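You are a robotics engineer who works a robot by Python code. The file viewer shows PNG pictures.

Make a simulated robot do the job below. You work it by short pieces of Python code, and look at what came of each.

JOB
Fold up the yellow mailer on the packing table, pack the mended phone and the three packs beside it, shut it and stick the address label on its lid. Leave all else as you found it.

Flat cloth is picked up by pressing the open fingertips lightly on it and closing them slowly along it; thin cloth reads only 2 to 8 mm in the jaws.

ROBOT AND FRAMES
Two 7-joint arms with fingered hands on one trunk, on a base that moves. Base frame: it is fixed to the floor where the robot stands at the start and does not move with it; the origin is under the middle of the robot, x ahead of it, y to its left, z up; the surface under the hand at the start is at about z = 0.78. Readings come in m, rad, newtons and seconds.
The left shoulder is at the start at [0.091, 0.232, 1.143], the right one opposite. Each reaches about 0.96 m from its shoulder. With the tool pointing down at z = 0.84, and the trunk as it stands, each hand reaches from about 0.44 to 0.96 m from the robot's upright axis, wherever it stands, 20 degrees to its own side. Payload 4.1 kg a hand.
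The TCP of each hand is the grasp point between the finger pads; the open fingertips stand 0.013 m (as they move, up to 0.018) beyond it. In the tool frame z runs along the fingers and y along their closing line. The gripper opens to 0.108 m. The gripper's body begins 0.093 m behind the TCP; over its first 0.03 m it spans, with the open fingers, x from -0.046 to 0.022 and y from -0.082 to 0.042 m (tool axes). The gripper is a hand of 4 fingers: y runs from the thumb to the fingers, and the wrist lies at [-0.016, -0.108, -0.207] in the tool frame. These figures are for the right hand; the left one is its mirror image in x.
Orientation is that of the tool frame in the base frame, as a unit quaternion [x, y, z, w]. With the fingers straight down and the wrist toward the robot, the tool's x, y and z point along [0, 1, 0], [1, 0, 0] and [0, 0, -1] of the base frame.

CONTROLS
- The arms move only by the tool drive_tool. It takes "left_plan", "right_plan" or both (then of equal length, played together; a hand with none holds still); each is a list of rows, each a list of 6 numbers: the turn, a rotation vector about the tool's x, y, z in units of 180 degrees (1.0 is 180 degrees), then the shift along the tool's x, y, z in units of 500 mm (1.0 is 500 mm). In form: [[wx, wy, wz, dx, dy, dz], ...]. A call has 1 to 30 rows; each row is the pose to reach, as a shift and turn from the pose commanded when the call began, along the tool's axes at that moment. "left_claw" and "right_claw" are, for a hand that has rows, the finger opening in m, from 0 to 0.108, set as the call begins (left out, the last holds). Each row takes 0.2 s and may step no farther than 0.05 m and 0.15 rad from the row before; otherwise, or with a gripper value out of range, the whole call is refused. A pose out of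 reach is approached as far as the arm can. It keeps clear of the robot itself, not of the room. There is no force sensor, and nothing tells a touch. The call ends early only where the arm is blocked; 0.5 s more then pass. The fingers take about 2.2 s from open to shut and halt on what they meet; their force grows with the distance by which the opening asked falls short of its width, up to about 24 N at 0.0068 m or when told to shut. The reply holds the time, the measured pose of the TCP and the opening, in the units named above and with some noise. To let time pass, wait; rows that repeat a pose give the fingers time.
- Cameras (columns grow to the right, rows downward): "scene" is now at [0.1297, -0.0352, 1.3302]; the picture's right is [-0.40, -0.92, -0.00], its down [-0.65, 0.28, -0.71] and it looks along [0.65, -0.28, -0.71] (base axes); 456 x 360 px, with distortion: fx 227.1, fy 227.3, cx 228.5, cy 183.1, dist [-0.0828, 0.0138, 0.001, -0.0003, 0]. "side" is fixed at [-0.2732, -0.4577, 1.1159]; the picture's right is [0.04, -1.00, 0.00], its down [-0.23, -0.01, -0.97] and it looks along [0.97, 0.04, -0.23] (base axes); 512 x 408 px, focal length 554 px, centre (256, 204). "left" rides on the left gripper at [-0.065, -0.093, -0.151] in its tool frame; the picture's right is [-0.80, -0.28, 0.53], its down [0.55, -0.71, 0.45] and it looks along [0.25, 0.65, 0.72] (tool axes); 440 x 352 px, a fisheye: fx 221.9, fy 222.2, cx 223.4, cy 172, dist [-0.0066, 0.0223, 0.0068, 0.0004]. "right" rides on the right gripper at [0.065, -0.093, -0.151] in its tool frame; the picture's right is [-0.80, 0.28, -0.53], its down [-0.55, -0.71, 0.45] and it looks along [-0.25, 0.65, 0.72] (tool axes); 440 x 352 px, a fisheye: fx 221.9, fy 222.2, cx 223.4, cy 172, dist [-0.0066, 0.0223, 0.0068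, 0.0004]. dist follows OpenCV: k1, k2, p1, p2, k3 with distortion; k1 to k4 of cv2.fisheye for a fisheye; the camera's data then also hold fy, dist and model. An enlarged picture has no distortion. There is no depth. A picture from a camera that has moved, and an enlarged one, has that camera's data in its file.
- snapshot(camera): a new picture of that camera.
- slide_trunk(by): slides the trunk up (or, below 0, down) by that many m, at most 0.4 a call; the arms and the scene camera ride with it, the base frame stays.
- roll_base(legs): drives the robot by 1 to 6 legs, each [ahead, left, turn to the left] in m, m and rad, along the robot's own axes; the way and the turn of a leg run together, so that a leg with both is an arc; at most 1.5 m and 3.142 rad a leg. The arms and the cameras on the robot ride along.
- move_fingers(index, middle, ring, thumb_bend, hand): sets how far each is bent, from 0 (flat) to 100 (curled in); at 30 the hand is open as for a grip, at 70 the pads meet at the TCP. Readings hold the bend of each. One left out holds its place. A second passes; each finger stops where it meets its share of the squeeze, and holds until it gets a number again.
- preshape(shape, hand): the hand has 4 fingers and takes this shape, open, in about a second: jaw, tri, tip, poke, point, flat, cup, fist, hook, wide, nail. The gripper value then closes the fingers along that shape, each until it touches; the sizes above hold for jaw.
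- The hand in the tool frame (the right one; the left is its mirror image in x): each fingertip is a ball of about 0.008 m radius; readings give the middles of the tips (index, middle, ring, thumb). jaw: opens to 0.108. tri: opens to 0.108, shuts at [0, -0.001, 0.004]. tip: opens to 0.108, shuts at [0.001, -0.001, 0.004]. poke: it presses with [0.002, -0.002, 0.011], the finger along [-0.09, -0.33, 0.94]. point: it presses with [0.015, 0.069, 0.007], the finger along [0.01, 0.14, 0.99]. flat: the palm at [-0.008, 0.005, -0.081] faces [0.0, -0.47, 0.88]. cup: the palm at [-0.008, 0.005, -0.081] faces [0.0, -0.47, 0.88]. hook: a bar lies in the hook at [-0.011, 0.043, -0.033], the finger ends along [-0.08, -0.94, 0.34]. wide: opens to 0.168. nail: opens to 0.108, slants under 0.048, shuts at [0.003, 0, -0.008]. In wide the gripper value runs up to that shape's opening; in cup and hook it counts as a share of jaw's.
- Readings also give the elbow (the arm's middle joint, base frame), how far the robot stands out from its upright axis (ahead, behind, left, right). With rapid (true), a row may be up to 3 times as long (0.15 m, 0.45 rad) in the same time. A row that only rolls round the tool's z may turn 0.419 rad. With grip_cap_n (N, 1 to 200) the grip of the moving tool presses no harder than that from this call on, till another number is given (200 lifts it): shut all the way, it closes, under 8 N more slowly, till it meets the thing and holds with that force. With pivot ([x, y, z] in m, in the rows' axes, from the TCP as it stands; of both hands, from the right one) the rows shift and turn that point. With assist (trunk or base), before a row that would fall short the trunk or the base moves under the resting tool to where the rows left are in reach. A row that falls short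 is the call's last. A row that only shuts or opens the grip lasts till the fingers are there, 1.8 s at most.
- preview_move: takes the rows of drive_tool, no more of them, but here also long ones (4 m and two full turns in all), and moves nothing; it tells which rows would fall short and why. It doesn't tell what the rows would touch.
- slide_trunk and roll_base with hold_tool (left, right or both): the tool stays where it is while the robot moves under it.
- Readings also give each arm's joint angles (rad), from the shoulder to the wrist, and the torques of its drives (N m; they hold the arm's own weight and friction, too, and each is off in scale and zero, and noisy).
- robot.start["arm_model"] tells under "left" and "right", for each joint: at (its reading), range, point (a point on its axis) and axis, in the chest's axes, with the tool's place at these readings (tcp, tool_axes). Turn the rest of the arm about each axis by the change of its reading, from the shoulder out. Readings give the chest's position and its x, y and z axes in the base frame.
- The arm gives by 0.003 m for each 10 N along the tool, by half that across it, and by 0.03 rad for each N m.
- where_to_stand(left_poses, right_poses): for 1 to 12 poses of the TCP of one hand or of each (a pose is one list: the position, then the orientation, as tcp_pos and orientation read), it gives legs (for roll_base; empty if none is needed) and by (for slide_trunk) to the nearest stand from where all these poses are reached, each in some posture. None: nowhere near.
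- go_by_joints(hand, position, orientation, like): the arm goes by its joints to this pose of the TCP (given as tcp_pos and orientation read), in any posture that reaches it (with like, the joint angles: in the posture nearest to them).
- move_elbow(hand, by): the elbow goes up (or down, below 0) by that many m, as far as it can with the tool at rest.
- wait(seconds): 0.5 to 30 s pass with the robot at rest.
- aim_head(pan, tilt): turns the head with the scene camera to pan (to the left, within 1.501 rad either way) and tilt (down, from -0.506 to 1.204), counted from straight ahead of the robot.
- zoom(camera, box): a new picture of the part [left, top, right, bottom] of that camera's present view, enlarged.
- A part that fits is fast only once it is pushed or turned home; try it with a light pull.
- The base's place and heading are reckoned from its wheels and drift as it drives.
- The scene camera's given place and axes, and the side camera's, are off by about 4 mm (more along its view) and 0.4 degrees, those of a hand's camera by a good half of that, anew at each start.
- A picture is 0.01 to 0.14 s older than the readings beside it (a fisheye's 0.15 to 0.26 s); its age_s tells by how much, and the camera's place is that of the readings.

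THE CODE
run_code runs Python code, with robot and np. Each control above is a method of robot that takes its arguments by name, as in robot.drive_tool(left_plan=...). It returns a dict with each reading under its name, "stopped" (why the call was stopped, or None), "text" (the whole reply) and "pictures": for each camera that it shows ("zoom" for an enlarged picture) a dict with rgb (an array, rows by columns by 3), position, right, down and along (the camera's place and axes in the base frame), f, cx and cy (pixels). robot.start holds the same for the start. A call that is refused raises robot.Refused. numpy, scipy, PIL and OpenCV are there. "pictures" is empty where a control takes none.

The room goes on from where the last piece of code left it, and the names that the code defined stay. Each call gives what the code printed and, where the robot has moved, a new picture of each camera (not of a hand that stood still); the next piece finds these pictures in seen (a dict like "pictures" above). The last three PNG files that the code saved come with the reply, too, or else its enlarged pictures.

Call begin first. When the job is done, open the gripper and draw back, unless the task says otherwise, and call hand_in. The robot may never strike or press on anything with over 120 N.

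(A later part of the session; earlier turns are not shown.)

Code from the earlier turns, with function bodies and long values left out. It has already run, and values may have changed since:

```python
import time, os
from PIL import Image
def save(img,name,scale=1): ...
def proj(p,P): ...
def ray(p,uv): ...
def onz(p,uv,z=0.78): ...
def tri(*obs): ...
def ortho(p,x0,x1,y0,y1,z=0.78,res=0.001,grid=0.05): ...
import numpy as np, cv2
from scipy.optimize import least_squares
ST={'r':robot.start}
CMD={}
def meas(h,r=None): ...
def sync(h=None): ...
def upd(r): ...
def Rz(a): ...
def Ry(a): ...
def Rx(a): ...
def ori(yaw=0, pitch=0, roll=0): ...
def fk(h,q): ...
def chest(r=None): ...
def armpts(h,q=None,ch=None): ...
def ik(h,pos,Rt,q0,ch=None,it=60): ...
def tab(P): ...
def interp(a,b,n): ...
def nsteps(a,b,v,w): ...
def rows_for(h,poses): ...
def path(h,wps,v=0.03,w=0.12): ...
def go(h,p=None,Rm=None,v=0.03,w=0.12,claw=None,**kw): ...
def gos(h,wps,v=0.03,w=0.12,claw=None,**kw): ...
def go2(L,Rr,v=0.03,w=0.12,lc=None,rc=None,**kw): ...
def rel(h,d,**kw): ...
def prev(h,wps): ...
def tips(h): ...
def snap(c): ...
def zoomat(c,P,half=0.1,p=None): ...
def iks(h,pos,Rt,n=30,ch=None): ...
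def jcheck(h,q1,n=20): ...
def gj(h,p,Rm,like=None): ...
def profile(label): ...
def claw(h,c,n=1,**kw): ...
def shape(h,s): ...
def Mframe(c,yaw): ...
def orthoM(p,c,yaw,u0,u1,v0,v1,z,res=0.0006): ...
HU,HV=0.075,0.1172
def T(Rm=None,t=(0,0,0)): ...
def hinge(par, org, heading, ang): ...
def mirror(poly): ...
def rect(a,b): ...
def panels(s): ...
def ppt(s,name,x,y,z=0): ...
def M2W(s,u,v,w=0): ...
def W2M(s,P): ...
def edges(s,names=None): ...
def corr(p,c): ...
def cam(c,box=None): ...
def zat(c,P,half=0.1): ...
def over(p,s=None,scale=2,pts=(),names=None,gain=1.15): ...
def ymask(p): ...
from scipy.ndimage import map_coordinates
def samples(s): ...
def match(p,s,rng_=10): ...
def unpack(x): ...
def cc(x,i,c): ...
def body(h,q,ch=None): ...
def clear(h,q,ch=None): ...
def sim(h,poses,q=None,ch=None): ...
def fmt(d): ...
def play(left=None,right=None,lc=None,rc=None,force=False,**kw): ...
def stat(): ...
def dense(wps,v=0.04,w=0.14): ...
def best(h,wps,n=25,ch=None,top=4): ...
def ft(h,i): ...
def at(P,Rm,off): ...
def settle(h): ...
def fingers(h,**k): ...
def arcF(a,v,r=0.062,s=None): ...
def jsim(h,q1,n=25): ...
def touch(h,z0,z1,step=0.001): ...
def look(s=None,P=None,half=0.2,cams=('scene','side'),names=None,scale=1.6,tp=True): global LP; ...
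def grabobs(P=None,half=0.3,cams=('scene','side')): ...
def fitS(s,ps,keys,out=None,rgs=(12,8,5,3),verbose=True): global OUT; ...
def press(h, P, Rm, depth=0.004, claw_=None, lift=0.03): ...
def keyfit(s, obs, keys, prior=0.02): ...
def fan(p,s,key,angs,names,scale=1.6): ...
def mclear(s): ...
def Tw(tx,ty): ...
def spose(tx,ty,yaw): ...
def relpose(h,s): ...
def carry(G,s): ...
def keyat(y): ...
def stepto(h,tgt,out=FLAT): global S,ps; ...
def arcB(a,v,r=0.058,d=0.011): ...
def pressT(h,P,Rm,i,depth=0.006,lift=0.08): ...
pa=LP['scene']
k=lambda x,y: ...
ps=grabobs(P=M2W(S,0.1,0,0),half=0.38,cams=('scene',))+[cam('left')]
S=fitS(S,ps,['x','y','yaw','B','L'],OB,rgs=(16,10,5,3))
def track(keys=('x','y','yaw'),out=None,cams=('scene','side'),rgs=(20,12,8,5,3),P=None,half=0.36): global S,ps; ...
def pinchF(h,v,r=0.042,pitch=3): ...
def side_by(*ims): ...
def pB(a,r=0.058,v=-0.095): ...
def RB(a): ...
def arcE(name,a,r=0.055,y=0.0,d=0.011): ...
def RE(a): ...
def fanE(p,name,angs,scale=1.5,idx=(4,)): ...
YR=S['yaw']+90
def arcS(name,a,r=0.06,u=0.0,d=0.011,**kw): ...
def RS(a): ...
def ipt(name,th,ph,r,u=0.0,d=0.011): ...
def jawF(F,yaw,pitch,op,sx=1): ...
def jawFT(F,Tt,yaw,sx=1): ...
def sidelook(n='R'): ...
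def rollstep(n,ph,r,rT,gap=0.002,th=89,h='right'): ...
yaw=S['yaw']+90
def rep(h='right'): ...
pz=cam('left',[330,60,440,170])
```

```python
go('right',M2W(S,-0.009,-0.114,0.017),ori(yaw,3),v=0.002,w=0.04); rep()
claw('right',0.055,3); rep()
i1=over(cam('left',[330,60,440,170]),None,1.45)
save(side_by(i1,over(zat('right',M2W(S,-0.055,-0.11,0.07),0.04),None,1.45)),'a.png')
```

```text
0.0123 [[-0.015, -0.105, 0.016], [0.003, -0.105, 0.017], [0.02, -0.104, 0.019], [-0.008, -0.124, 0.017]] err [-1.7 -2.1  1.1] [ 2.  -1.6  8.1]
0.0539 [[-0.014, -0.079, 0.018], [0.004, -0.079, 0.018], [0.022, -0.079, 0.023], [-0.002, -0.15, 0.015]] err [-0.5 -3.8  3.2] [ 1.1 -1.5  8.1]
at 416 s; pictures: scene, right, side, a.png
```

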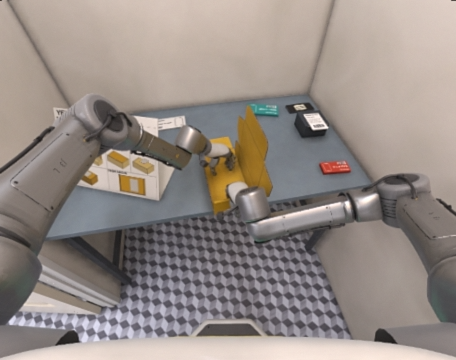

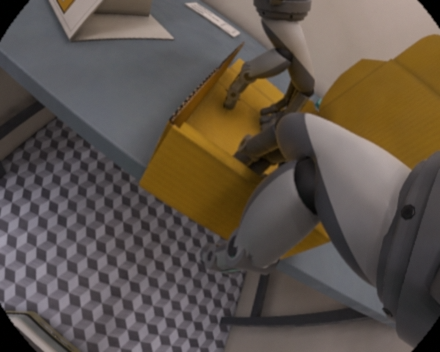

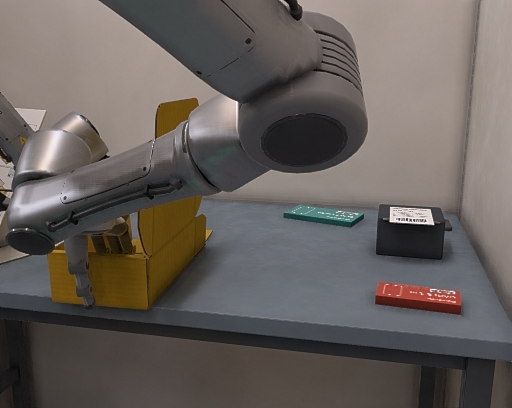

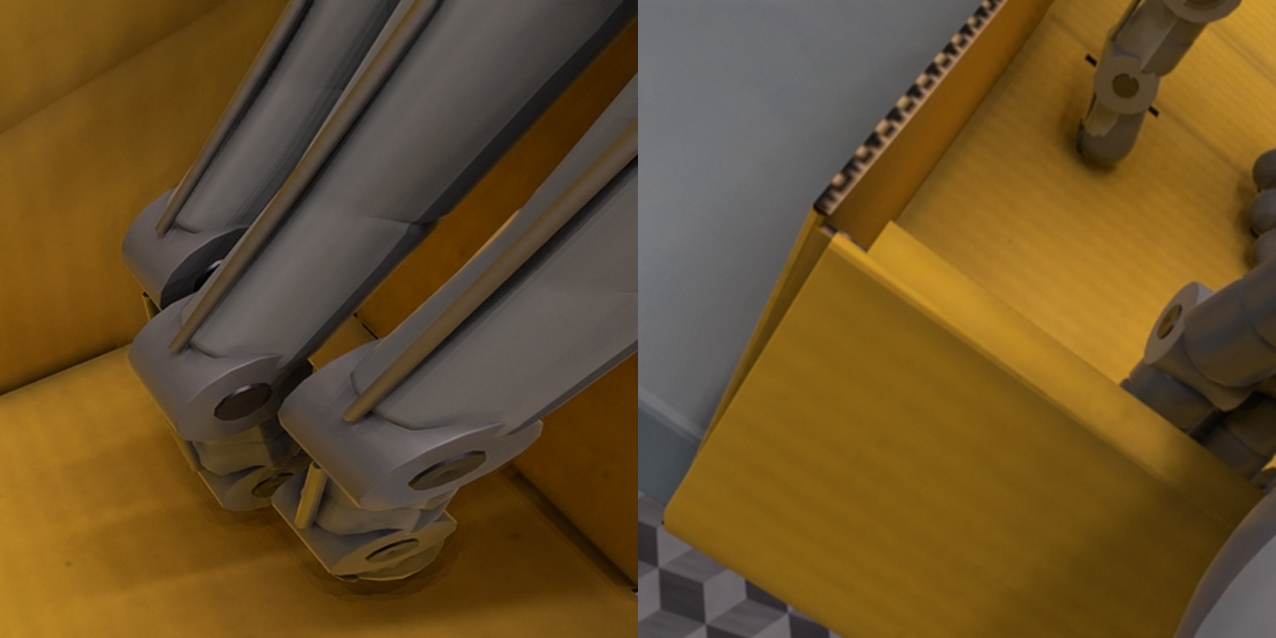

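```python
gos('right',[(M2W(S,-0.009,-0.114,0.11),ori(yaw,3)),(M2W(S,0.0,-0.2,0.13),ori(yaw+10,3))],v=0.02)
rel('left',[0,0,0.02],v=0.01); go('left',M2W(S,-0.015,0.03,0.09),ori(YR-85),v=0.02)
pl_=zat('left',M2W(S,0,-0.11,0.02),0.08); stat()
S.update(SR=90,IR=180,FR=90,BR=90,F=88)
save(side_by(over(pl_,None,1.7,gain=1.5),over(zat('scene',M2W(S,0.0,0,0.08),0.25),S,1.6)),'a.png')
```

```text
left [ 0.6188 -0.2102  0.8766] err [-0.8  0.2  2.5] rot [-0.  -0.1 -0.1] jaw 0.0505 q [ 1.6   0.5  -2.36  1.32  0.57  0.27  1.18] elb [0.51 0.12 1.32] clr [0.29 0.06 0.16]
right [ 0.3881 -0.1965  0.9151] err [-1.6 -3.   1. ] rot [-0.4 -0.2 -0.1] jaw 0.0539 q [ 1.    0.82 -1.66  2.35  0.16 -1.34  1.59] elb [ 0.16 -0.53  1.16] clr [0.14 0.33 0.21]
at 421 s; pictures: scene, right, left, side, a.png
```

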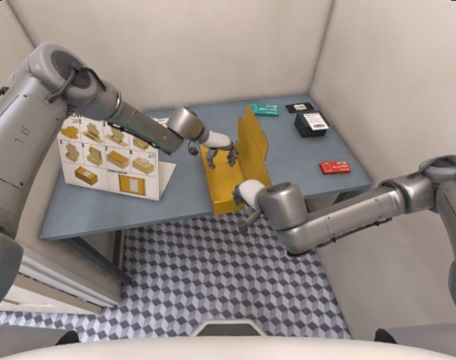

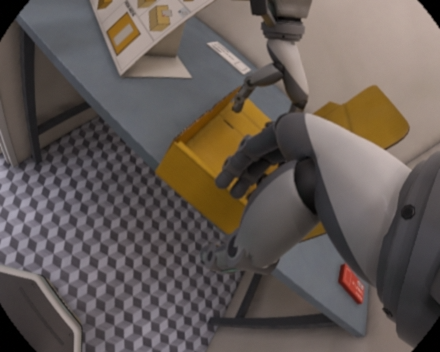

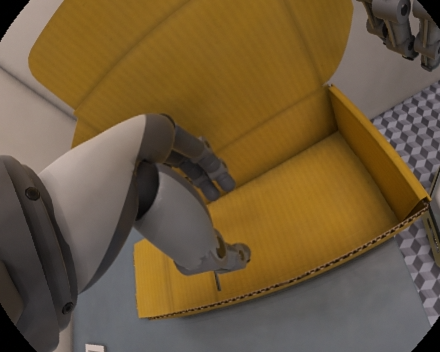

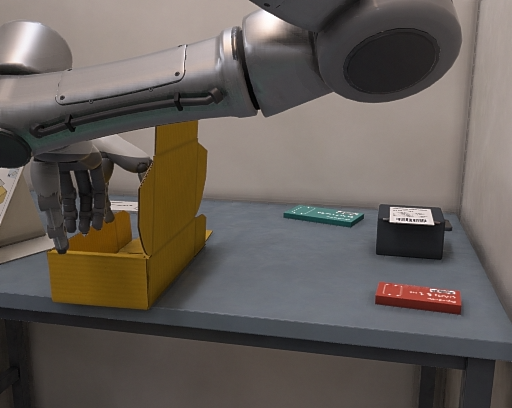

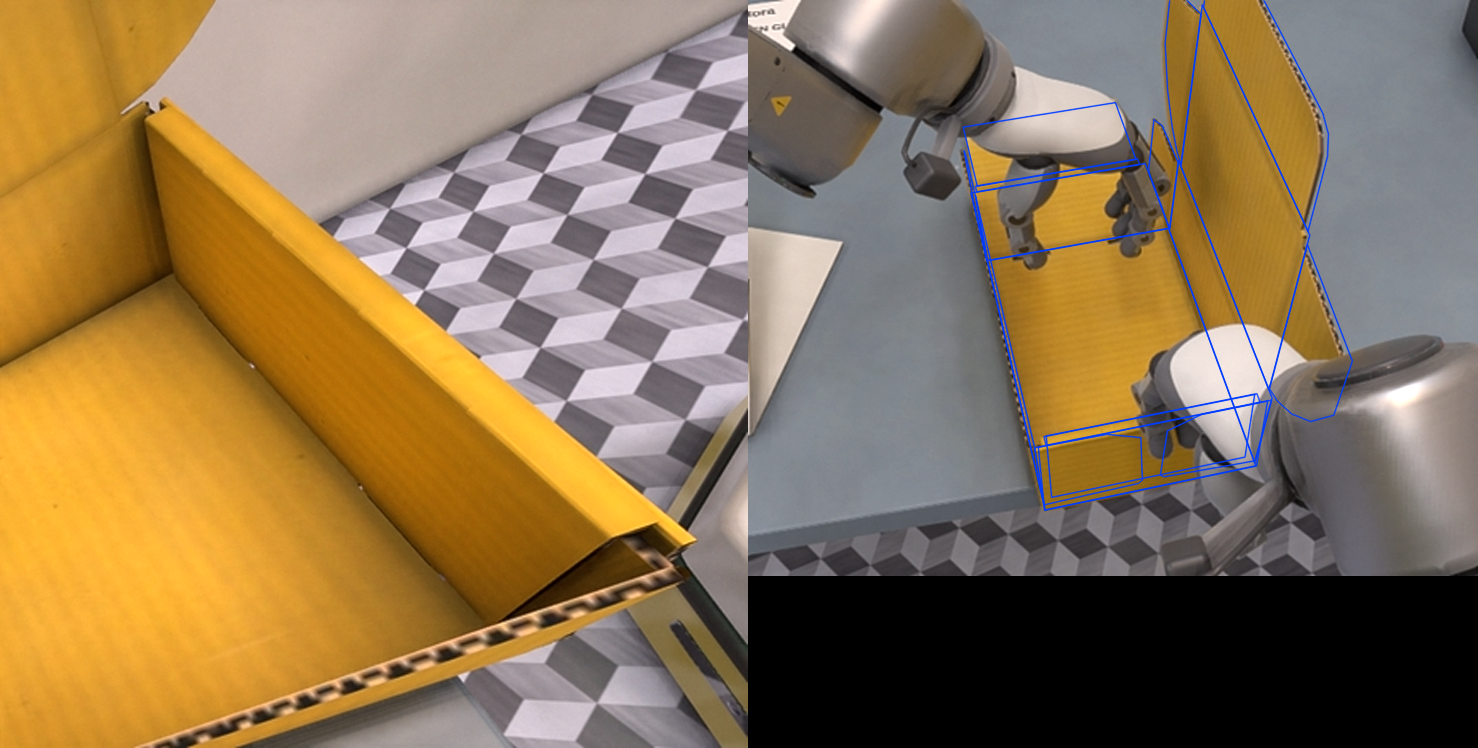

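```python
OB4={'T':[0,3,6],'DL':[4,5],'IL':[0,1,2],'DR':[4,5]}
track(('x','y','yaw','B'),OB4,cams=('scene',),P=M2W(S,0.0,0,0.1),rgs=(12,6,3))
KEY=[(0.11,0.56,-87),(0.12,0.52,-70),(0.13,0.48,-50),(0.135,0.46,-30),(0.135,0.46,-10),(0.135,0.47,10),(0.13,0.51,30),(0.12,0.57,55),(0.105,0.62,81)]
for k in KEY: print(k,mclear(spose(*k)))
go('right',[0.40,-0.47,0.95],ori(30)); stat()
go('left',ppt(S,'F',0.042,0.03,-0.0015)+[0,0,0.08],ori(S['yaw'],2),claw=0.045)
pinchF('left',-0.03,pitch=2); stat()
def stepto(h,tgt,out=OB4,cams=('scene','side')):
    global S,ps
    G=relpose(h,S); gos(h,[carry(G,tgt)],v=0.008,w=0.04)
    ps=grabobs(P=M2W(tgt,0.02,0.05,0.1),half=0.33,cams=cams); S=fitS(tgt,ps,['x','y','yaw'],out,rgs=(25,14,8,5,3),verbose=False)
    lag=np.degrees(np.arctan2(CMD[h][1][1,1],CMD[h][1][0,1]))-S['yaw']
    print('   ',np.round(tab([S['x'],S['y'],0]),3),'yaw %.1f hand-mailer %.1f'%(S['yaw'],lag),mclear(S)); return abs(S['yaw']-tgt['yaw'])
for k in KEY[:3]:
    if stepto('left',spose(*k))>10: break
stat(); save(over(ps[0],S,1.4),'a.png')
```

```text
[36] med px 0.21 {'x': 0.5889, 'y': -0.2183, 'yaw': -98.3284, 'B': 86.4013}
   table xy [0.105 0.588]
(0.11, 0.56, -87) {'board': 0.109, 'red': 0.265, 'disp': 0.323, 'green': 0.219, 'white': 0.157}
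(0.12, 0.52, -70) {'board': 0.089, 'red': 0.178, 'disp': 0.3, 'green': 0.252, 'white': 0.17}
(0.13, 0.48, -50) {'board': 0.048, 'red': 0.098, 'disp': 0.246, 'green': 0.29, 'white': 0.174}
(0.135, 0.46, -30) {'board': 0.072, 'red': 0.079, 'disp': 0.18, 'green': 0.32, 'white': 0.225}
(0.135, 0.46, -10) {'board': 0.066, 'red': 0.127, 'disp': 0.139, 'green': 0.281, 'white': 0.309}
(0.135, 0.47, 10) {'board': 0.088, 'red': 0.147, 'disp': 0.159, 'green': 0.241, 'white': 0.354}
(0.13, 0.51, 30) {'board': 0.122, 'red': 0.186, 'disp': 0.25, 'green': 0.239, 'white': 0.343}
(0.12, 0.57, 55) {'board': 0.156, 'red': 0.269, 'disp': 0.298, 'green': 0.294, 'white': 0.247}
(0.105, 0.62, 81) {'board': 0.07, 'red': 0.355, 'disp': 0.375, 'green': 0.361, 'white': 0.24}
left [ 0.6184 -0.2104  0.8765] err [-1.2  0.   2.4] rot [ 0.1 -0.1 -0.1] jaw 0.0505 q [ 1.6   0.5  -2.36  1.32  0.57  0.27  1.18] elb [0.51 0.12 1.32] clr [0.29 0.07 0.16]
right [ 0.3974 -0.4741  0.953 ] err [-2.6 -4.1  3. ] rot [-0.2 -0.1 -0.1] jaw 0.0555 q [ 1.61  1.34 -2.25  2.04  1.04 -0.1   0.47] elb [ 0.06 -0.59  1.39] clr [0.06 0.51 0.24]
left [ 0.572  -0.135   0.8232] err [ 1.5  1.8 -2.8] rot [ 0.  -0.3 -0.2] jaw 0.0001 q [ 1.41  0.69 -2.2   1.51  0.42  0.18  0.97] elb [0.52 0.21 1.27] clr [0.2  0.05 0.11]
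right [ 0.3968 -0.4725  0.9526] err [-3.2 -2.5  2.6] rot [ 0.  -0.2 -0.1] jaw 0.0555 q [ 1.61  1.34 -2.25  2.04  1.04 -0.09  0.47] elb [ 0.06 -0.59  1.39] clr [0.06 0.51 0.24]
    [0.074 0.551] yaw -81.9 hand-mailer -5.1 {'board': 0.094, 'red': 0.257, 'disp': 0.335, 'green': 0.258, 'white': 0.198}
    [0.108 0.496] yaw -77.3 hand-mailer 2.2 {'board': 0.138, 'red': 0.184, 'disp': 0.278, 'green': 0.212, 'white': 0.189}
    [0.135 0.472] yaw -55.8 hand-mailer 8.0 {'board': 0.073, 'red': 0.096, 'disp': 0.246, 'green': 0.266, 'white': 0.174}
left [ 0.5529 -0.2404  0.8242] err [ 0.7 -0.3 -1.8] rot [0.  0.3 0. ] jaw 0.0001 q [ 1.17  0.51 -1.75  1.6   0.37 -0.81  1.52] elb [0.49 0.17 1.17] clr [0.25 0.18 0.11]
right [ 0.3968 -0.4728  0.9526] err [-3.2 -2.8  2.6] rot [ 0.  -0.2 -0.1] jaw 0.0555 q [ 1.62  1.34 -2.26  2.04  1.05 -0.09  0.46] elb [ 0.06 -0.59  1.39] clr [0.06 0.51 0.23]
at 438 s; pictures: scene, right, left, side, a.png
```

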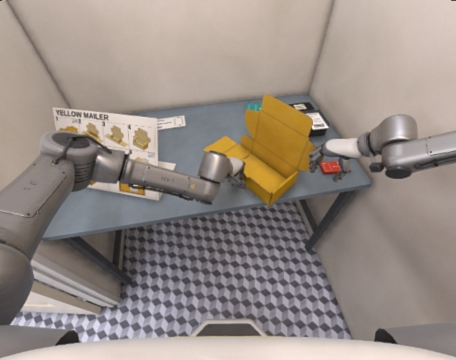

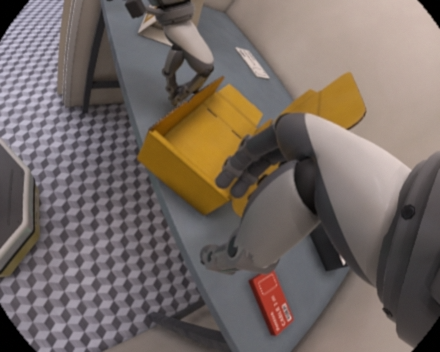

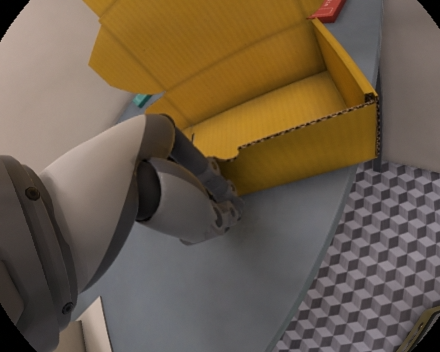

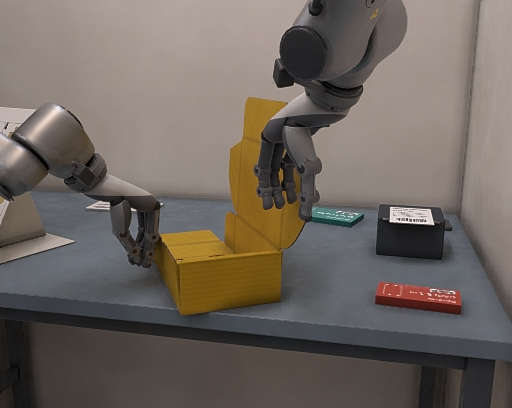

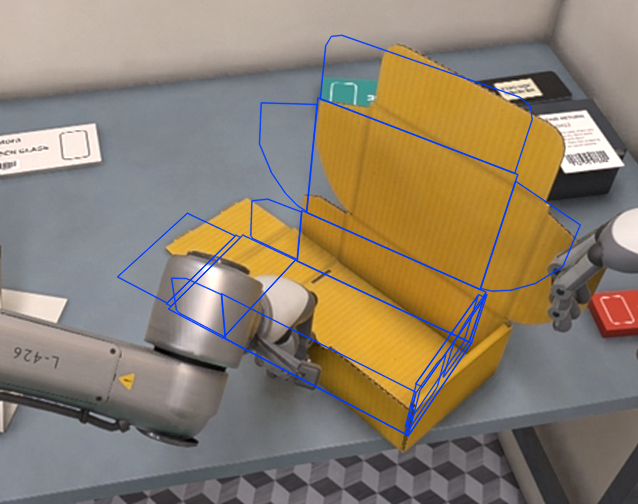

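```python
import glob
fs=sorted(glob.glob('*_left.png'),key=os.path.getmtime); print(fs[-8:])
save(side_by(*[np.array(Image.open(f).convert('RGB')) for f in fs[-6:-3]]),'b.png')
pa=ps[0]; k=lambda x,y:((x+0.5)/1.4-0.5,(y+0.5)/1.4-0.5)
S=keyfit(S,[(pa,k(405,450),'base',-HU-0.002,-HV-0.002,-0.003),(pa,k(498,368),'base',HU+0.002,-HV-0.002,-0.003),(pa,k(247,199),'IL',0.0756,-0.069),(pa,k(167,247),'IL',0.0756,0.069),(pa,k(321,276),'base',0.039,0.1125)],['x','y','yaw'])
track(('x','y','yaw','B'),OB4,P=M2W(S,0.0,0,0.1),rgs=(20,12,6,3)); print(mclear(S))
save(side_by(over(ps[0],S,1.5),over(ps[1],S,1.3)),'a.png')
```

```text
[]
Traceback (most recent call last):
  File "code72", line 3, in <module>
    save(side_by(*[np.array(Image.open(f).convert('RGB')) for f in fs[-6:-3]]),'b.png')
         ~~~~~~~^^^^^^^^^^^^^^^^^^^^^^^^^^^^^^^^^^^^^^^^^^^^^^^^^^^^^^^^^^^^^^
  File "code47", line 2, in side_by
    H=max(i.shape[0] for i in ims); return np.hstack([np.pad(i,((0,H-i.shape[0]),(0,0),(0,0))) for i in ims])
ValueError: max() iterable argument is empty
at 438 s; pictures: none, as the robot has not moved
```

```python
pa=ps[0]; k=lambda x,y:((x+0.5)/1.4-0.5,(y+0.5)/1.4-0.5)
S=keyfit(S,[(pa,k(405,450),'base',-HU-0.002,-HV-0.002,-0.003),(pa,k(498,368),'base',HU+0.002,-HV-0.002,-0.003),(pa,k(247,199),'IL',0.0756,-0.069),(pa,k(167,247),'IL',0.0756,0.069),(pa,k(321,276),'base',0.039,0.1125)],['x','y','yaw'])
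track(('x','y','yaw','B'),OB4,P=M2W(S,0.0,0,0.1),rgs=(20,12,6,3)); print(mclear(S)); print(W2M(S,tips('left')))
save(side_by(over(ps[0],S,1.5),over(ps[1],S,1.3)),'a.png')
```

```text
res [ 0.7  0.7 -0.1  1.  -0.1 -1.5 -1.4  0.1  0.7 -1.3] {'x': 0.5838, 'y': -0.3599, 'yaw': -68.4203}
[44, 19] med px 0.44 {'x': 0.5803, 'y': -0.3462, 'yaw': -71.3783, 'B': 85.6928}
   table xy [0.118 0.461]
{'board': 0.146, 'red': 0.129, 'disp': 0.245, 'green': 0.205, 'white': 0.2}
[[-0.0973  0.0014  0.0344]
 [-0.1157  0.0167  0.0385]
 [-0.1167  0.0347  0.04  ]
 [-0.106   0.0062  0.0403]]
at 438 s; pictures: a.png
```

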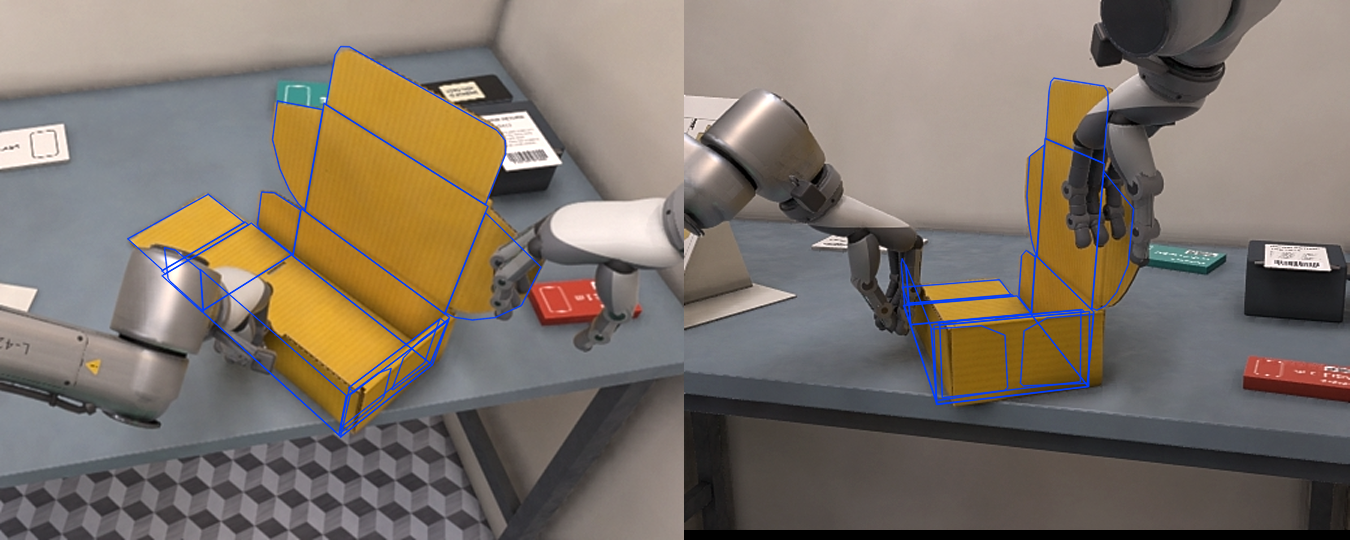

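```python
lib4=r'''
def hinge(par,org,heading,ang):
    return par@T(Rz(heading),(org[0],org[1],-0.0015))@T(Ry(-ang))@T(None,(0,0,0.0015))
def allsamp(s):
    X=[];D=[];polys=[]
    for k,(M,poly) in panels(s).items():
        for z in (0,-0.003):
            Q=np.array([[x,y,z,1] for x,y in poly])@M.T; Q=Q[:,:3]; pp=[]
            for i in range(len(Q)):
                a,b=Q[i],Q[(i+1)%len(Q)]; L=np.hypot(*(np.array(poly[i])-poly[(i+1)%len(Q)])); n=int(L/0.011)
                pp+=list(np.linspace(a,b,6)[:-1])
                for t in (np.arange(n)+0.5)/max(n,1)*0.86+0.07: X.append(a+(b-a)*t); D.append((b-a)/L)
            polys.append(np.array(pp))
    return np.array(X),np.array(D),polys
def match2(p,s,rg):
    X,D,polys=allsamp(s); m=ymask(p); H,W=m.shape; sil=np.zeros((H*2,W*2),np.uint8)
    for pp in polys:
        uv=proj(p,pp)
        if np.abs(uv).max()<8000: cv2.fillPoly(sil,[(((uv+0.5)*2-0.5)*16).astype(np.int32)],1,8,4)
    sil=cv2.morphologyEx(sil,cv2.MORPH_CLOSE,np.ones((7,7),np.uint8))
    uv=proj(p,X); d=proj(p,X+0.001*D)-uv; d/=np.linalg.norm(d,axis=1)[:,None]+1e-9; n=np.stack([-d[:,1],d[:,0]],1)
    ts=np.arange(-rg,rg+.01,0.25); res=[]
    sv=lambda q:sil[int(round((q[1]+0.5)*2-0.5)),int(round((q[0]+0.5)*2-0.5))]
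    for j in range(len(X)):
        if min(uv[j])<rg+4 or uv[j,0]>W-rg-5 or uv[j,1]>H-rg-5: continue
        a,b=sv(uv[j]+1.0*n[j]),sv(uv[j]-1.0*n[j])
        if a==b: continue
        nn=n[j] if b else -n[j]
        q=uv[j]+ts[:,None]*nn; v=map_coordinates(m,[q[:,1],q[:,0]],order=1)
        c=np.where((v[:-1]>0.25)&(v[1:]<=0.25))[0]
        if not len(c): continue
        k0=c[np.argmin(np.abs(ts[c]))]
        if v[max(0,k0-8)]<0.35 or v[min(len(v)-1,k0+8)]>0.12: continue
        res.append((j,uv[j]+(ts[k0]+0.125)*nn,nn))
    return np.array([r[0] for r in res],int),np.array([r[1] for r in res]).reshape(-1,2),np.array([r[2] for r in res]).reshape(-1,2)
def fit2(s,ps,keys,rgs=(24,14,8,5),pr=0.05):
    s=dict(s); x00=np.array([s.get(k,0.) for k in keys]); sc=np.array([0.001 if k in ('x','y','z') else (0.5 if k=='yaw' else 1.0) for k in keys])
    for rg in rgs:
        Ms=[match2(p,s,rg) for p in ps]; x0=np.array([s.get(k,0.) for k in keys])
        def f(x):
            t=dict(s); t.update(zip(keys,x)); X=allsamp(t)[0]
            return np.concatenate([((proj(p,X[j])-q)*n).sum(1) for p,(j,q,n) in zip(ps,Ms) if len(j)]+[(x-x00)/sc*pr])
        o=least_squares(f,x0,x_scale=sc,loss='cauchy',f_scale=max(1,rg/5),max_nfev=12); s.update(zip(keys,map(float,o.x)))
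    print([len(m[0]) for m in Ms],'med px %.2f'%np.median(np.abs(o.fun)),{k:round(s[k],4 if k in 'xyz' else 1) for k in keys},'tab',np.round(tab([s['x'],s['y'],0]),3))
    return s
def track(keys=('x','y','yaw','B','L'),cams=('scene','side'),P=None,half=0.3,rgs=(24,14,8,5)):
    global S,ps
    P=M2W(S,0.02,0.03,0.1) if P is None else P
    ps=[zat(c,P,half) if c in('scene','side') else cam(c) for c in cams]
    S=fit2(S,ps,list(keys),rgs)
def show(n=None,names=None,tp=(),sc=1.4):
    save(side_by(*[over(p,S,sc if p['rgb'].shape[0]<400 else sc*0.88,tp,names) for p in ps[:n]]),'a.png')
'''
open('lib4.py','w').write(lib4); exec(lib4)
gos('left',[(CMD['left'][0]+Rz(S['yaw'])@[-0.03,0,0.0],None),(CMD['left'][0]+Rz(S['yaw'])@[-0.04,0,0.11],None)],claw=0.06)
S.update(x=0.5838,y=-0.3599,yaw=-68.4,B=88)
t0=time.time(); track(('x','y','yaw','B','L','F','DR','DL','T'),('scene','side','left')); print(time.time()-t0); show(3,sc=1.2)
```

```text
[143, 176, 123] med px 0.59 {'x': 0.5808, 'y': -0.3568, 'yaw': -69.0, 'B': 88.4, 'L': -3.5, 'F': 85.7, 'DR': 8.2, 'DL': 1.0, 'T': 6.3} tab [0.12 0.45]
11.811520099639893
at 439 s; pictures: scene, left, side, a.png
```

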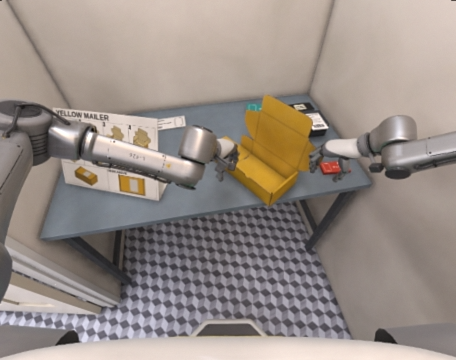

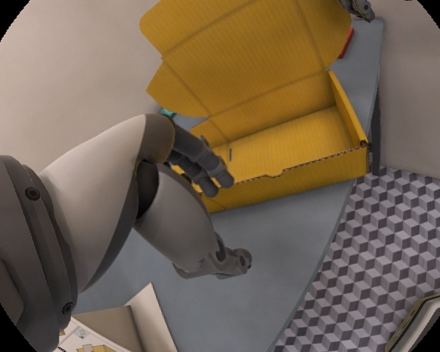

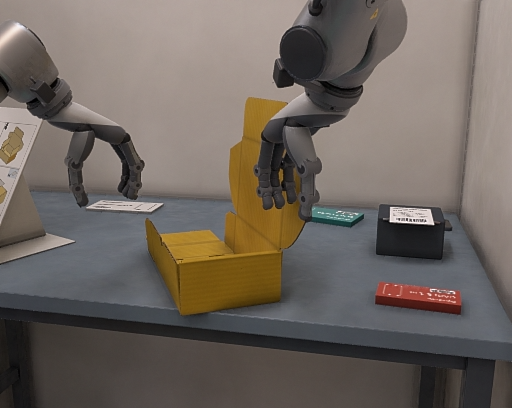

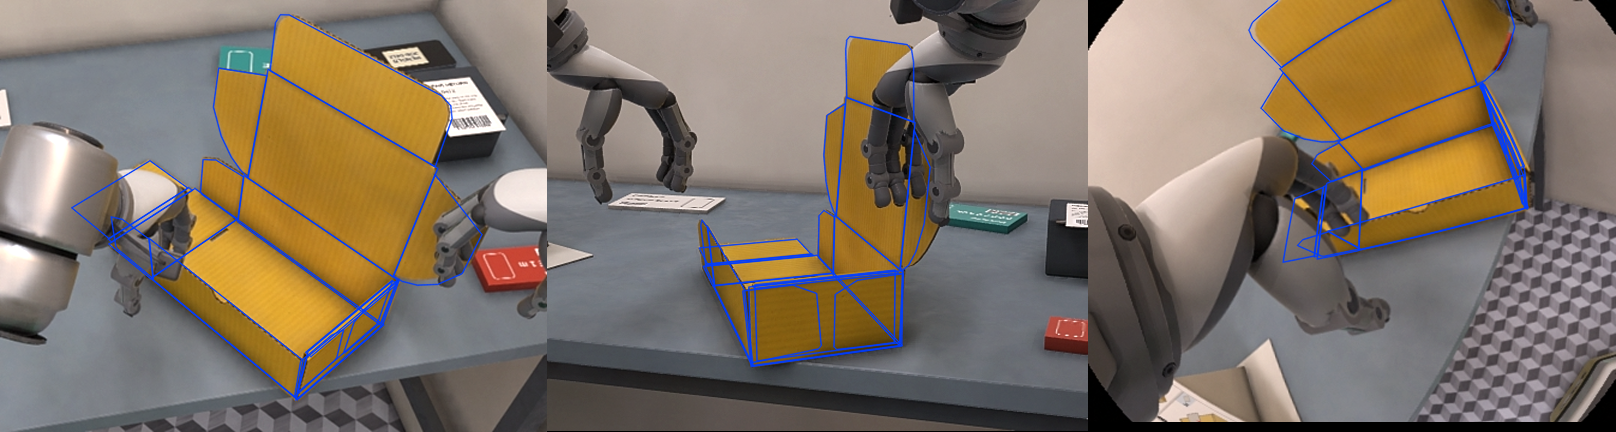

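```python
go('left',[0.47,-0.08,0.93],ori(-35))
gos('right',[([0.375,-0.45,0.95],None),([0.40,-0.37,0.93],ori(21))]); stat()
if ST['r']['right_elbow'][2]>1.2: upd(robot.move_elbow(hand='right',by=1.12-ST['r']['right_elbow'][2])); sync('right'); stat()
track(('x','y','yaw','B','L'),('scene','side'),rgs=(10,5))
Pg=M2W(S,-0.018,-0.114,0.035); Rg=ori(S['yaw']+90)
G0=np.linalg.inv(panels(S)['base'][0])@T(Rg,Pg)
KEY=[(0.135,0.455,-55),(0.14,0.455,-40),(0.14,0.46,-25),(0.135,0.47,-8)]
print(fmt(sim('right',path('right',[(Pg+[0,0,0.08],Rg),(Pg,Rg)]+[carry(G0,spose(*k)) for k in KEY]))),[mclear(spose(*k))['board'] for k in KEY])
go('right',Pg+[0,0,0.08],Rg,claw=0.055); settle('right'); go('right',Pg,Rg,v=0.015); claw('right',0.0,3,grip_cap_n=22); rep(); stat()
```

```text
left [ 0.4711 -0.0799  0.9277] err [ 1.1  0.1 -2.3] rot [ 0.   0.2 -0.1] jaw 0.0596 q [ 1.18  0.9  -1.75  2.32  0.31 -1.27  1.77] elb [0.5  0.31 1.23] clr [0.11 0.19 0.21]
right [ 0.3989 -0.3732  0.9326] err [-1.1 -3.2  2.6] rot [ 0.1  0.1 -0.2] jaw 0.0555 q [ 1.16  1.28 -1.74  2.19  0.51 -0.53  1.02] elb [ 0.05 -0.61  1.29] clr [0.05 0.43 0.22]
left [ 0.4711 -0.08    0.9278] err [ 1.1 -0.  -2.2] rot [-0.1  0.1 -0.1] jaw 0.0596 q [ 1.18  0.9  -1.75  2.33  0.32 -1.27  1.76] elb [0.5  0.31 1.23] clr [0.11 0.19 0.21]
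right [ 0.3988 -0.373   0.9326] err [0. 0. 0.] rot [0. 0. 0.] jaw 0.0555 q [ 0.52  1.07 -0.83  2.22  0.82 -1.    0.44] elb [-0.01 -0.58  1.13] clr [0.07 0.43 0.22]
[168, 138] med px 0.40 {'x': 0.5822, 'y': -0.3569, 'yaw': -68.9, 'B': 88.0, 'L': -2.8} tab [0.122 0.45 ]
err 0.008 lim 0.330 wall 0.075 board 0.399 table 0.098 q [ 1.11  0.36 -0.71  0.36  1.61 -1.45 -1.8 ] [0.087, 0.067, 0.068, 0.058]
0.0033 [[-0.026, -0.109, 0.03], [-0.007, -0.11, 0.03], [0.01, -0.11, 0.035], [-0.017, -0.131, 0.032]] err [-0.8 -1.6 -0.7] [ 1.5 -0.2 -1.8]
left [ 0.4715 -0.0802  0.9282] err [ 1.5 -0.2 -1.8] rot [-0.1  0.1 -0.1] jaw 0.0596 q [ 1.18  0.9  -1.75  2.33  0.32 -1.27  1.77] elb [0.5  0.31 1.23] clr [0.11 0.19 0.21]
right [ 0.4686 -0.3828  0.8184] err [-0.8 -1.6 -0.7] rot [-0.1  0.2 -0.1] jaw 0.0033 q [ 0.55  0.84 -0.94  1.81  0.77 -0.84  0.27] elb [ 0.05 -0.53  1.07] clr [0.12 0.4  0.1 ]
at 452 s; pictures: scene, right, left, side, 651_zoom.png, 653_zoom.png
```

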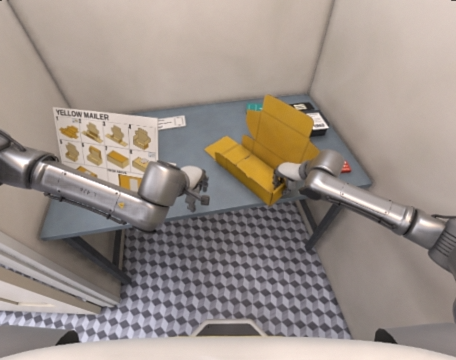

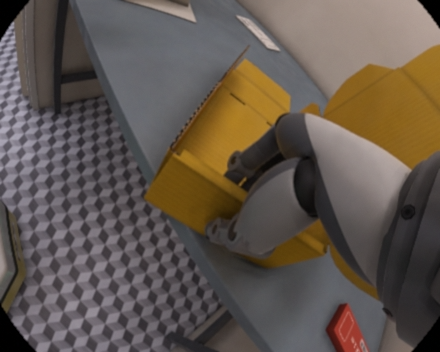

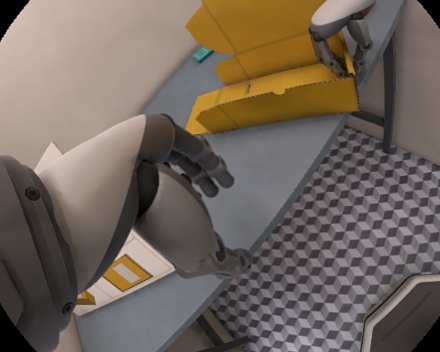

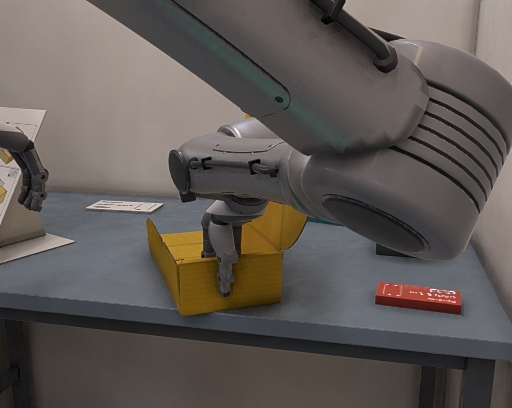

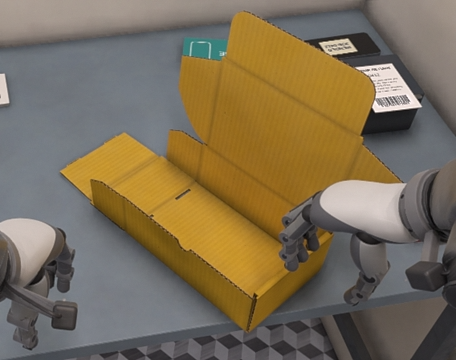

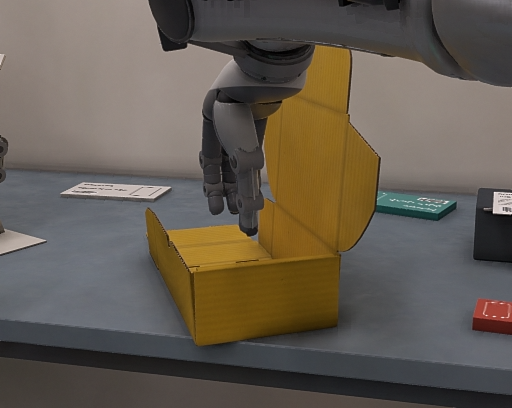

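```python
def stepto(h,tgt,cams=('scene','side')):
    global S,ps
    G=relpose(h,S); gos(h,[carry(G,tgt)],v=0.008,w=0.04)
    ps=grabobs(P=M2W(tgt,0.02,0.03,0.1),half=0.32,cams=cams); S=fit2(tgt,ps,['x','y','yaw'],rgs=(30,18,10,5))
    lag=np.degrees(np.arctan2(CMD[h][1][1,1],CMD[h][1][0,1]))-S['yaw']
    print('    hand-mailer %.1f'%lag,'board',mclear(S)['board']); return abs(S['yaw']-tgt['yaw'])+300*np.hypot(S['x']-tgt['x'],S['y']-tgt['y'])
for k in [(0.135,0.452,-55),(0.138,0.452,-40),(0.135,0.455,-25)]:
    if stepto('right',spose(*k))>18: break
stat(); show()
```

```text
[158, 174] med px 0.58 {'x': 0.5977, 'y': -0.3631, 'yaw': -57.7} tab [0.138 0.447]
    hand-mailer 92.7 board 0.105
[178, 172] med px 0.62 {'x': 0.6047, 'y': -0.3661, 'yaw': -43.9} tab [0.146 0.445]
    hand-mailer 96.6 board 0.073
[160, 188] med px 0.85 {'x': 0.5795, 'y': -0.3502, 'yaw': -17.5} tab [0.118 0.457]
    hand-mailer 89.1 board 0.072
left [ 0.4717 -0.0801  0.9281] err [ 1.7 -0.1 -1.9] rot [-0.1  0.1 -0.1] jaw 0.0596 q [ 1.18  0.9  -1.75  2.33  0.32 -1.27  1.77] elb [0.5  0.3  1.23] clr [0.11 0.19 0.21]
right [ 0.5279 -0.4504  0.8193] err [-1.  -0.9  0.2] rot [-0.4  0.2 -0. ] jaw 0.0032 q [ 0.93  0.67 -0.93  1.03  1.78 -1.2  -1.34] elb [ 0.18 -0.5   1.14] clr [0.17 0.43 0.1 ]
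at 459 s; pictures: scene, right, side, a.png
```

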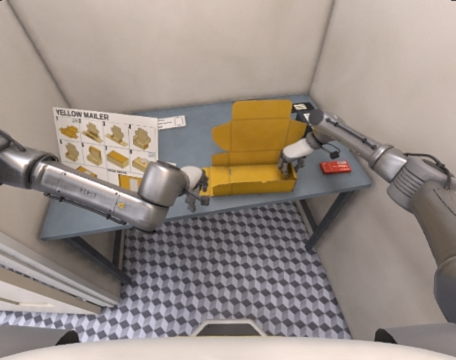

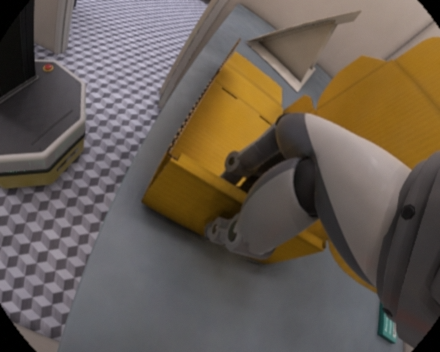

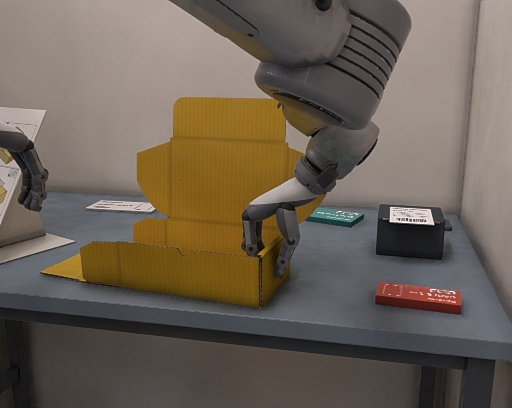

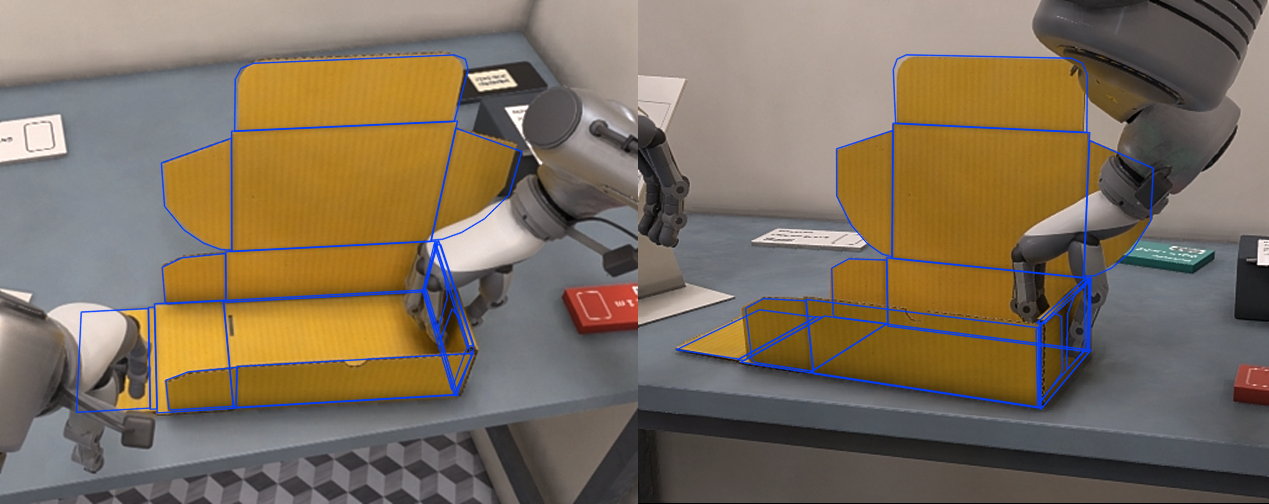

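```python
claw('right',0.055,3); rel('right',[0,0,0.085],v=0.02)
go('right',M2W(S,-0.075,-0.10,0.14),ori(30)); stat()
for leg in ([-0.005,-0.03,0.15],[-0.008,-0.03,0.15],[-0.012,-0.03,0.14]):
    r=upd(robot.roll_base(legs=[leg],hold_tool='both')); sync(); print(r['robot x, y, heading'],tab(r['robot x, y, heading']),np.round(clear('right',r['right_joint angles']),2),np.round(clear('left',r['left_joint angles']),2))
    if clear('right',r['right_joint angles'])[0]<0.05: break
upd(robot.aim_head(pan=-0.3,tilt=0.85)); stat()
ps=grabobs(P=M2W(S,0.02,0.03,0.1),half=0.3)
Sa=fit2(S,ps[:1],['x','y','yaw','L']); Sb=fit2(S,ps[1:],['x','y','yaw','L']); save(over(ps[0],Sa,1.4),'a.png')
```

```text
left [ 0.4718 -0.0804  0.928 ] err [ 1.8 -0.4 -2. ] rot [ 0.   0.2 -0.1] jaw 0.0596 q [ 1.18  0.9  -1.75  2.33  0.32 -1.27  1.77] elb [0.5  0.31 1.23] clr [0.11 0.19 0.21]
right [ 0.4771 -0.4234  0.9224] err [-0.8 -0.4 -1.7] rot [-0.4  0.4  0.1] jaw 0.0546 q [ 0.79  1.06 -1.    1.88  1.2  -0.83  0.04] elb [ 0.06 -0.58  1.18] clr [0.07 0.43 0.2 ]
[-0.0499, -0.0065, -0.218] [-0.5606  0.6875] [0.04 0.42 0.21] [0.11 0.2  0.21]
left [ 0.4725 -0.0786  0.9279] err [ 0.1  0.1 -0.1] rot [0. 0. 0.] jaw 0.0596 q [ 1.24  0.81 -1.74  2.24  0.37 -1.18  1.67] elb [0.45 0.32 1.23] clr [0.11 0.2  0.21]
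right [ 0.4802 -0.4207  0.9246] err [ 0.1 -0.2  0. ] rot [0. 0. 0.] jaw 0.0546 q [ 0.65  1.21 -0.93  2.    1.1  -0.77  0.2 ] elb [ 0.08 -0.61  1.19] clr [0.04 0.42 0.21]
[164] med px 0.36 {'x': 0.5879, 'y': -0.3545, 'yaw': -22.4, 'L': -2.8} tab [0.127 0.454]
[191] med px 0.38 {'x': 0.5903, 'y': -0.3549, 'yaw': -22.3, 'L': -4.1} tab [0.129 0.454]
at 468 s; pictures: scene, right, side, a.png
```

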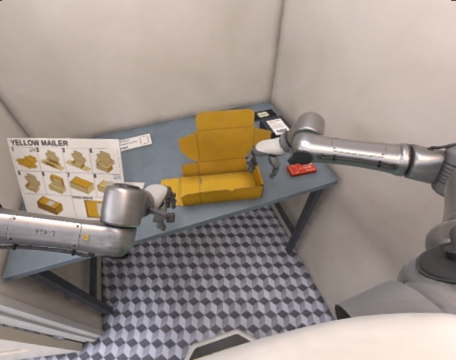

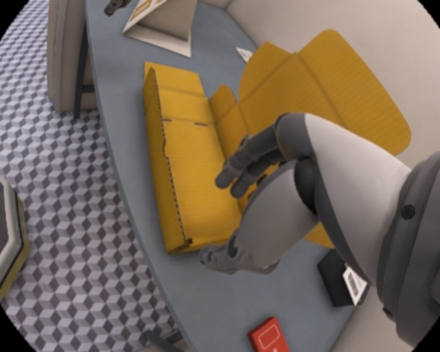

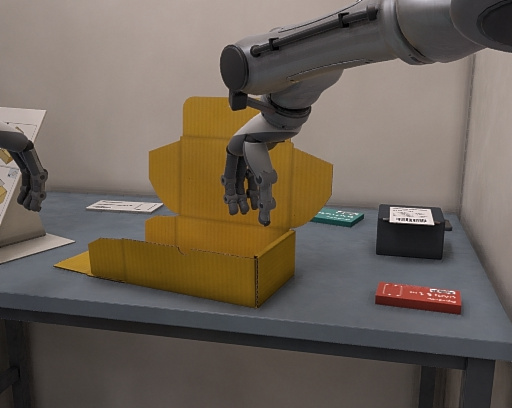

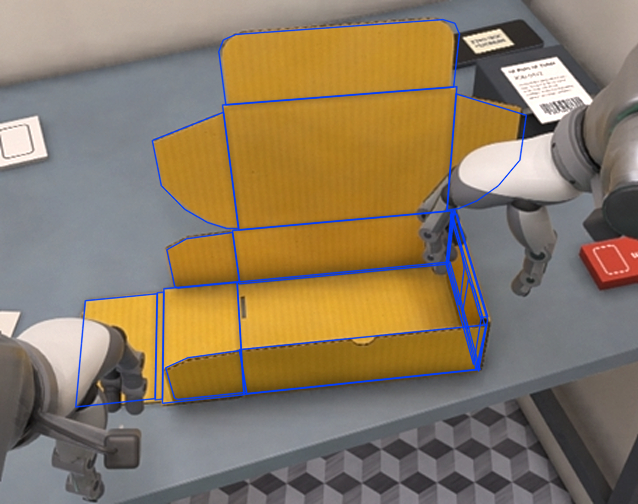

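```python
S=Sa
upd(robot.move_elbow(hand='right',by=-0.14)); sync('right')
go('right',M2W(S,-0.078,0.02,0.13),ori(-10)); go('left',[0.45,0.0,0.90],ori(-25)); stat()
for leg in ([-0.008,-0.025,0.15],[-0.012,-0.025,0.14]):
    if clear('right',ST['r']['right_joint angles'])[0]<0.08: print('tight'); break
    r=upd(robot.roll_base(legs=[leg],hold_tool='both')); sync(); print(r['robot x, y, heading'],tab(r['robot x, y, heading']),np.round(clear('right',r['right_joint angles']),2),np.round(clear('left',r['left_joint angles']),2))
upd(robot.aim_head(pan=-0.3,tilt=0.85)); stat()
ps=grabobs(P=M2W(S,0.02,0.03,0.1),half=0.3)
Sa=fit2(S,ps[:1],['x','y','yaw','L']); Sb=fit2(S,ps[1:],['x','y','yaw','L']); save(over(ps[0],Sa,1.4),'a.png')
```

```text
left [ 0.4472 -0.0001  0.9008] err [-2.8 -0.1  0.8] rot [-0.1  0.4 -0.2] jaw 0.0596 q [ 1.09  0.94 -1.78  2.35  0.2  -1.28  1.79] elb [0.42 0.38 1.21] clr [0.05 0.19 0.19]
right [ 0.5222 -0.3069  0.9138] err [-1.2 -0.7 -0.3] rot [-0.4 -0.   0. ] jaw 0.0546 q [ 0.44  0.45 -0.57  1.97  0.21 -1.54  0.75] elb [ 0.13 -0.43  0.98] clr [0.24 0.32 0.2 ]
[-0.0617, -0.0291, -0.064] [-0.5684  0.6633] [0.22 0.32 0.2 ] [0.05 0.19 0.19]
[-0.0725, -0.0521, 0.08] [-0.5751  0.6387] [0.21 0.32 0.19] [0.06 0.19 0.19]
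left [0.4468 0.0037 0.9026] err [ 0.3  0.2 -0.2] rot [0. 0. 0.] jaw 0.0596 q [ 1.21  0.75 -1.77  2.16  0.32 -1.09  1.59] elb [0.32 0.39 1.21] clr [0.06 0.19 0.19]
right [ 0.5232 -0.3047  0.9135] err [ 0.2  0.1 -0.1] rot [0. 0. 0.] jaw 0.0546 q [ 0.25  0.56 -0.39  2.12  0.16 -1.62  0.84] elb [ 0.15 -0.46  0.97] clr [0.21 0.32 0.19]
[173] med px 0.49 {'x': 0.5897, 'y': -0.3494, 'yaw': -22.3, 'L': -3.0} tab [0.128 0.459]
[110] med px 0.55 {'x': 0.5906, 'y': -0.3535, 'yaw': -22.6, 'L': -1.6} tab [0.13  0.455]
at 477 s; pictures: scene, right, left, side, a.png
```

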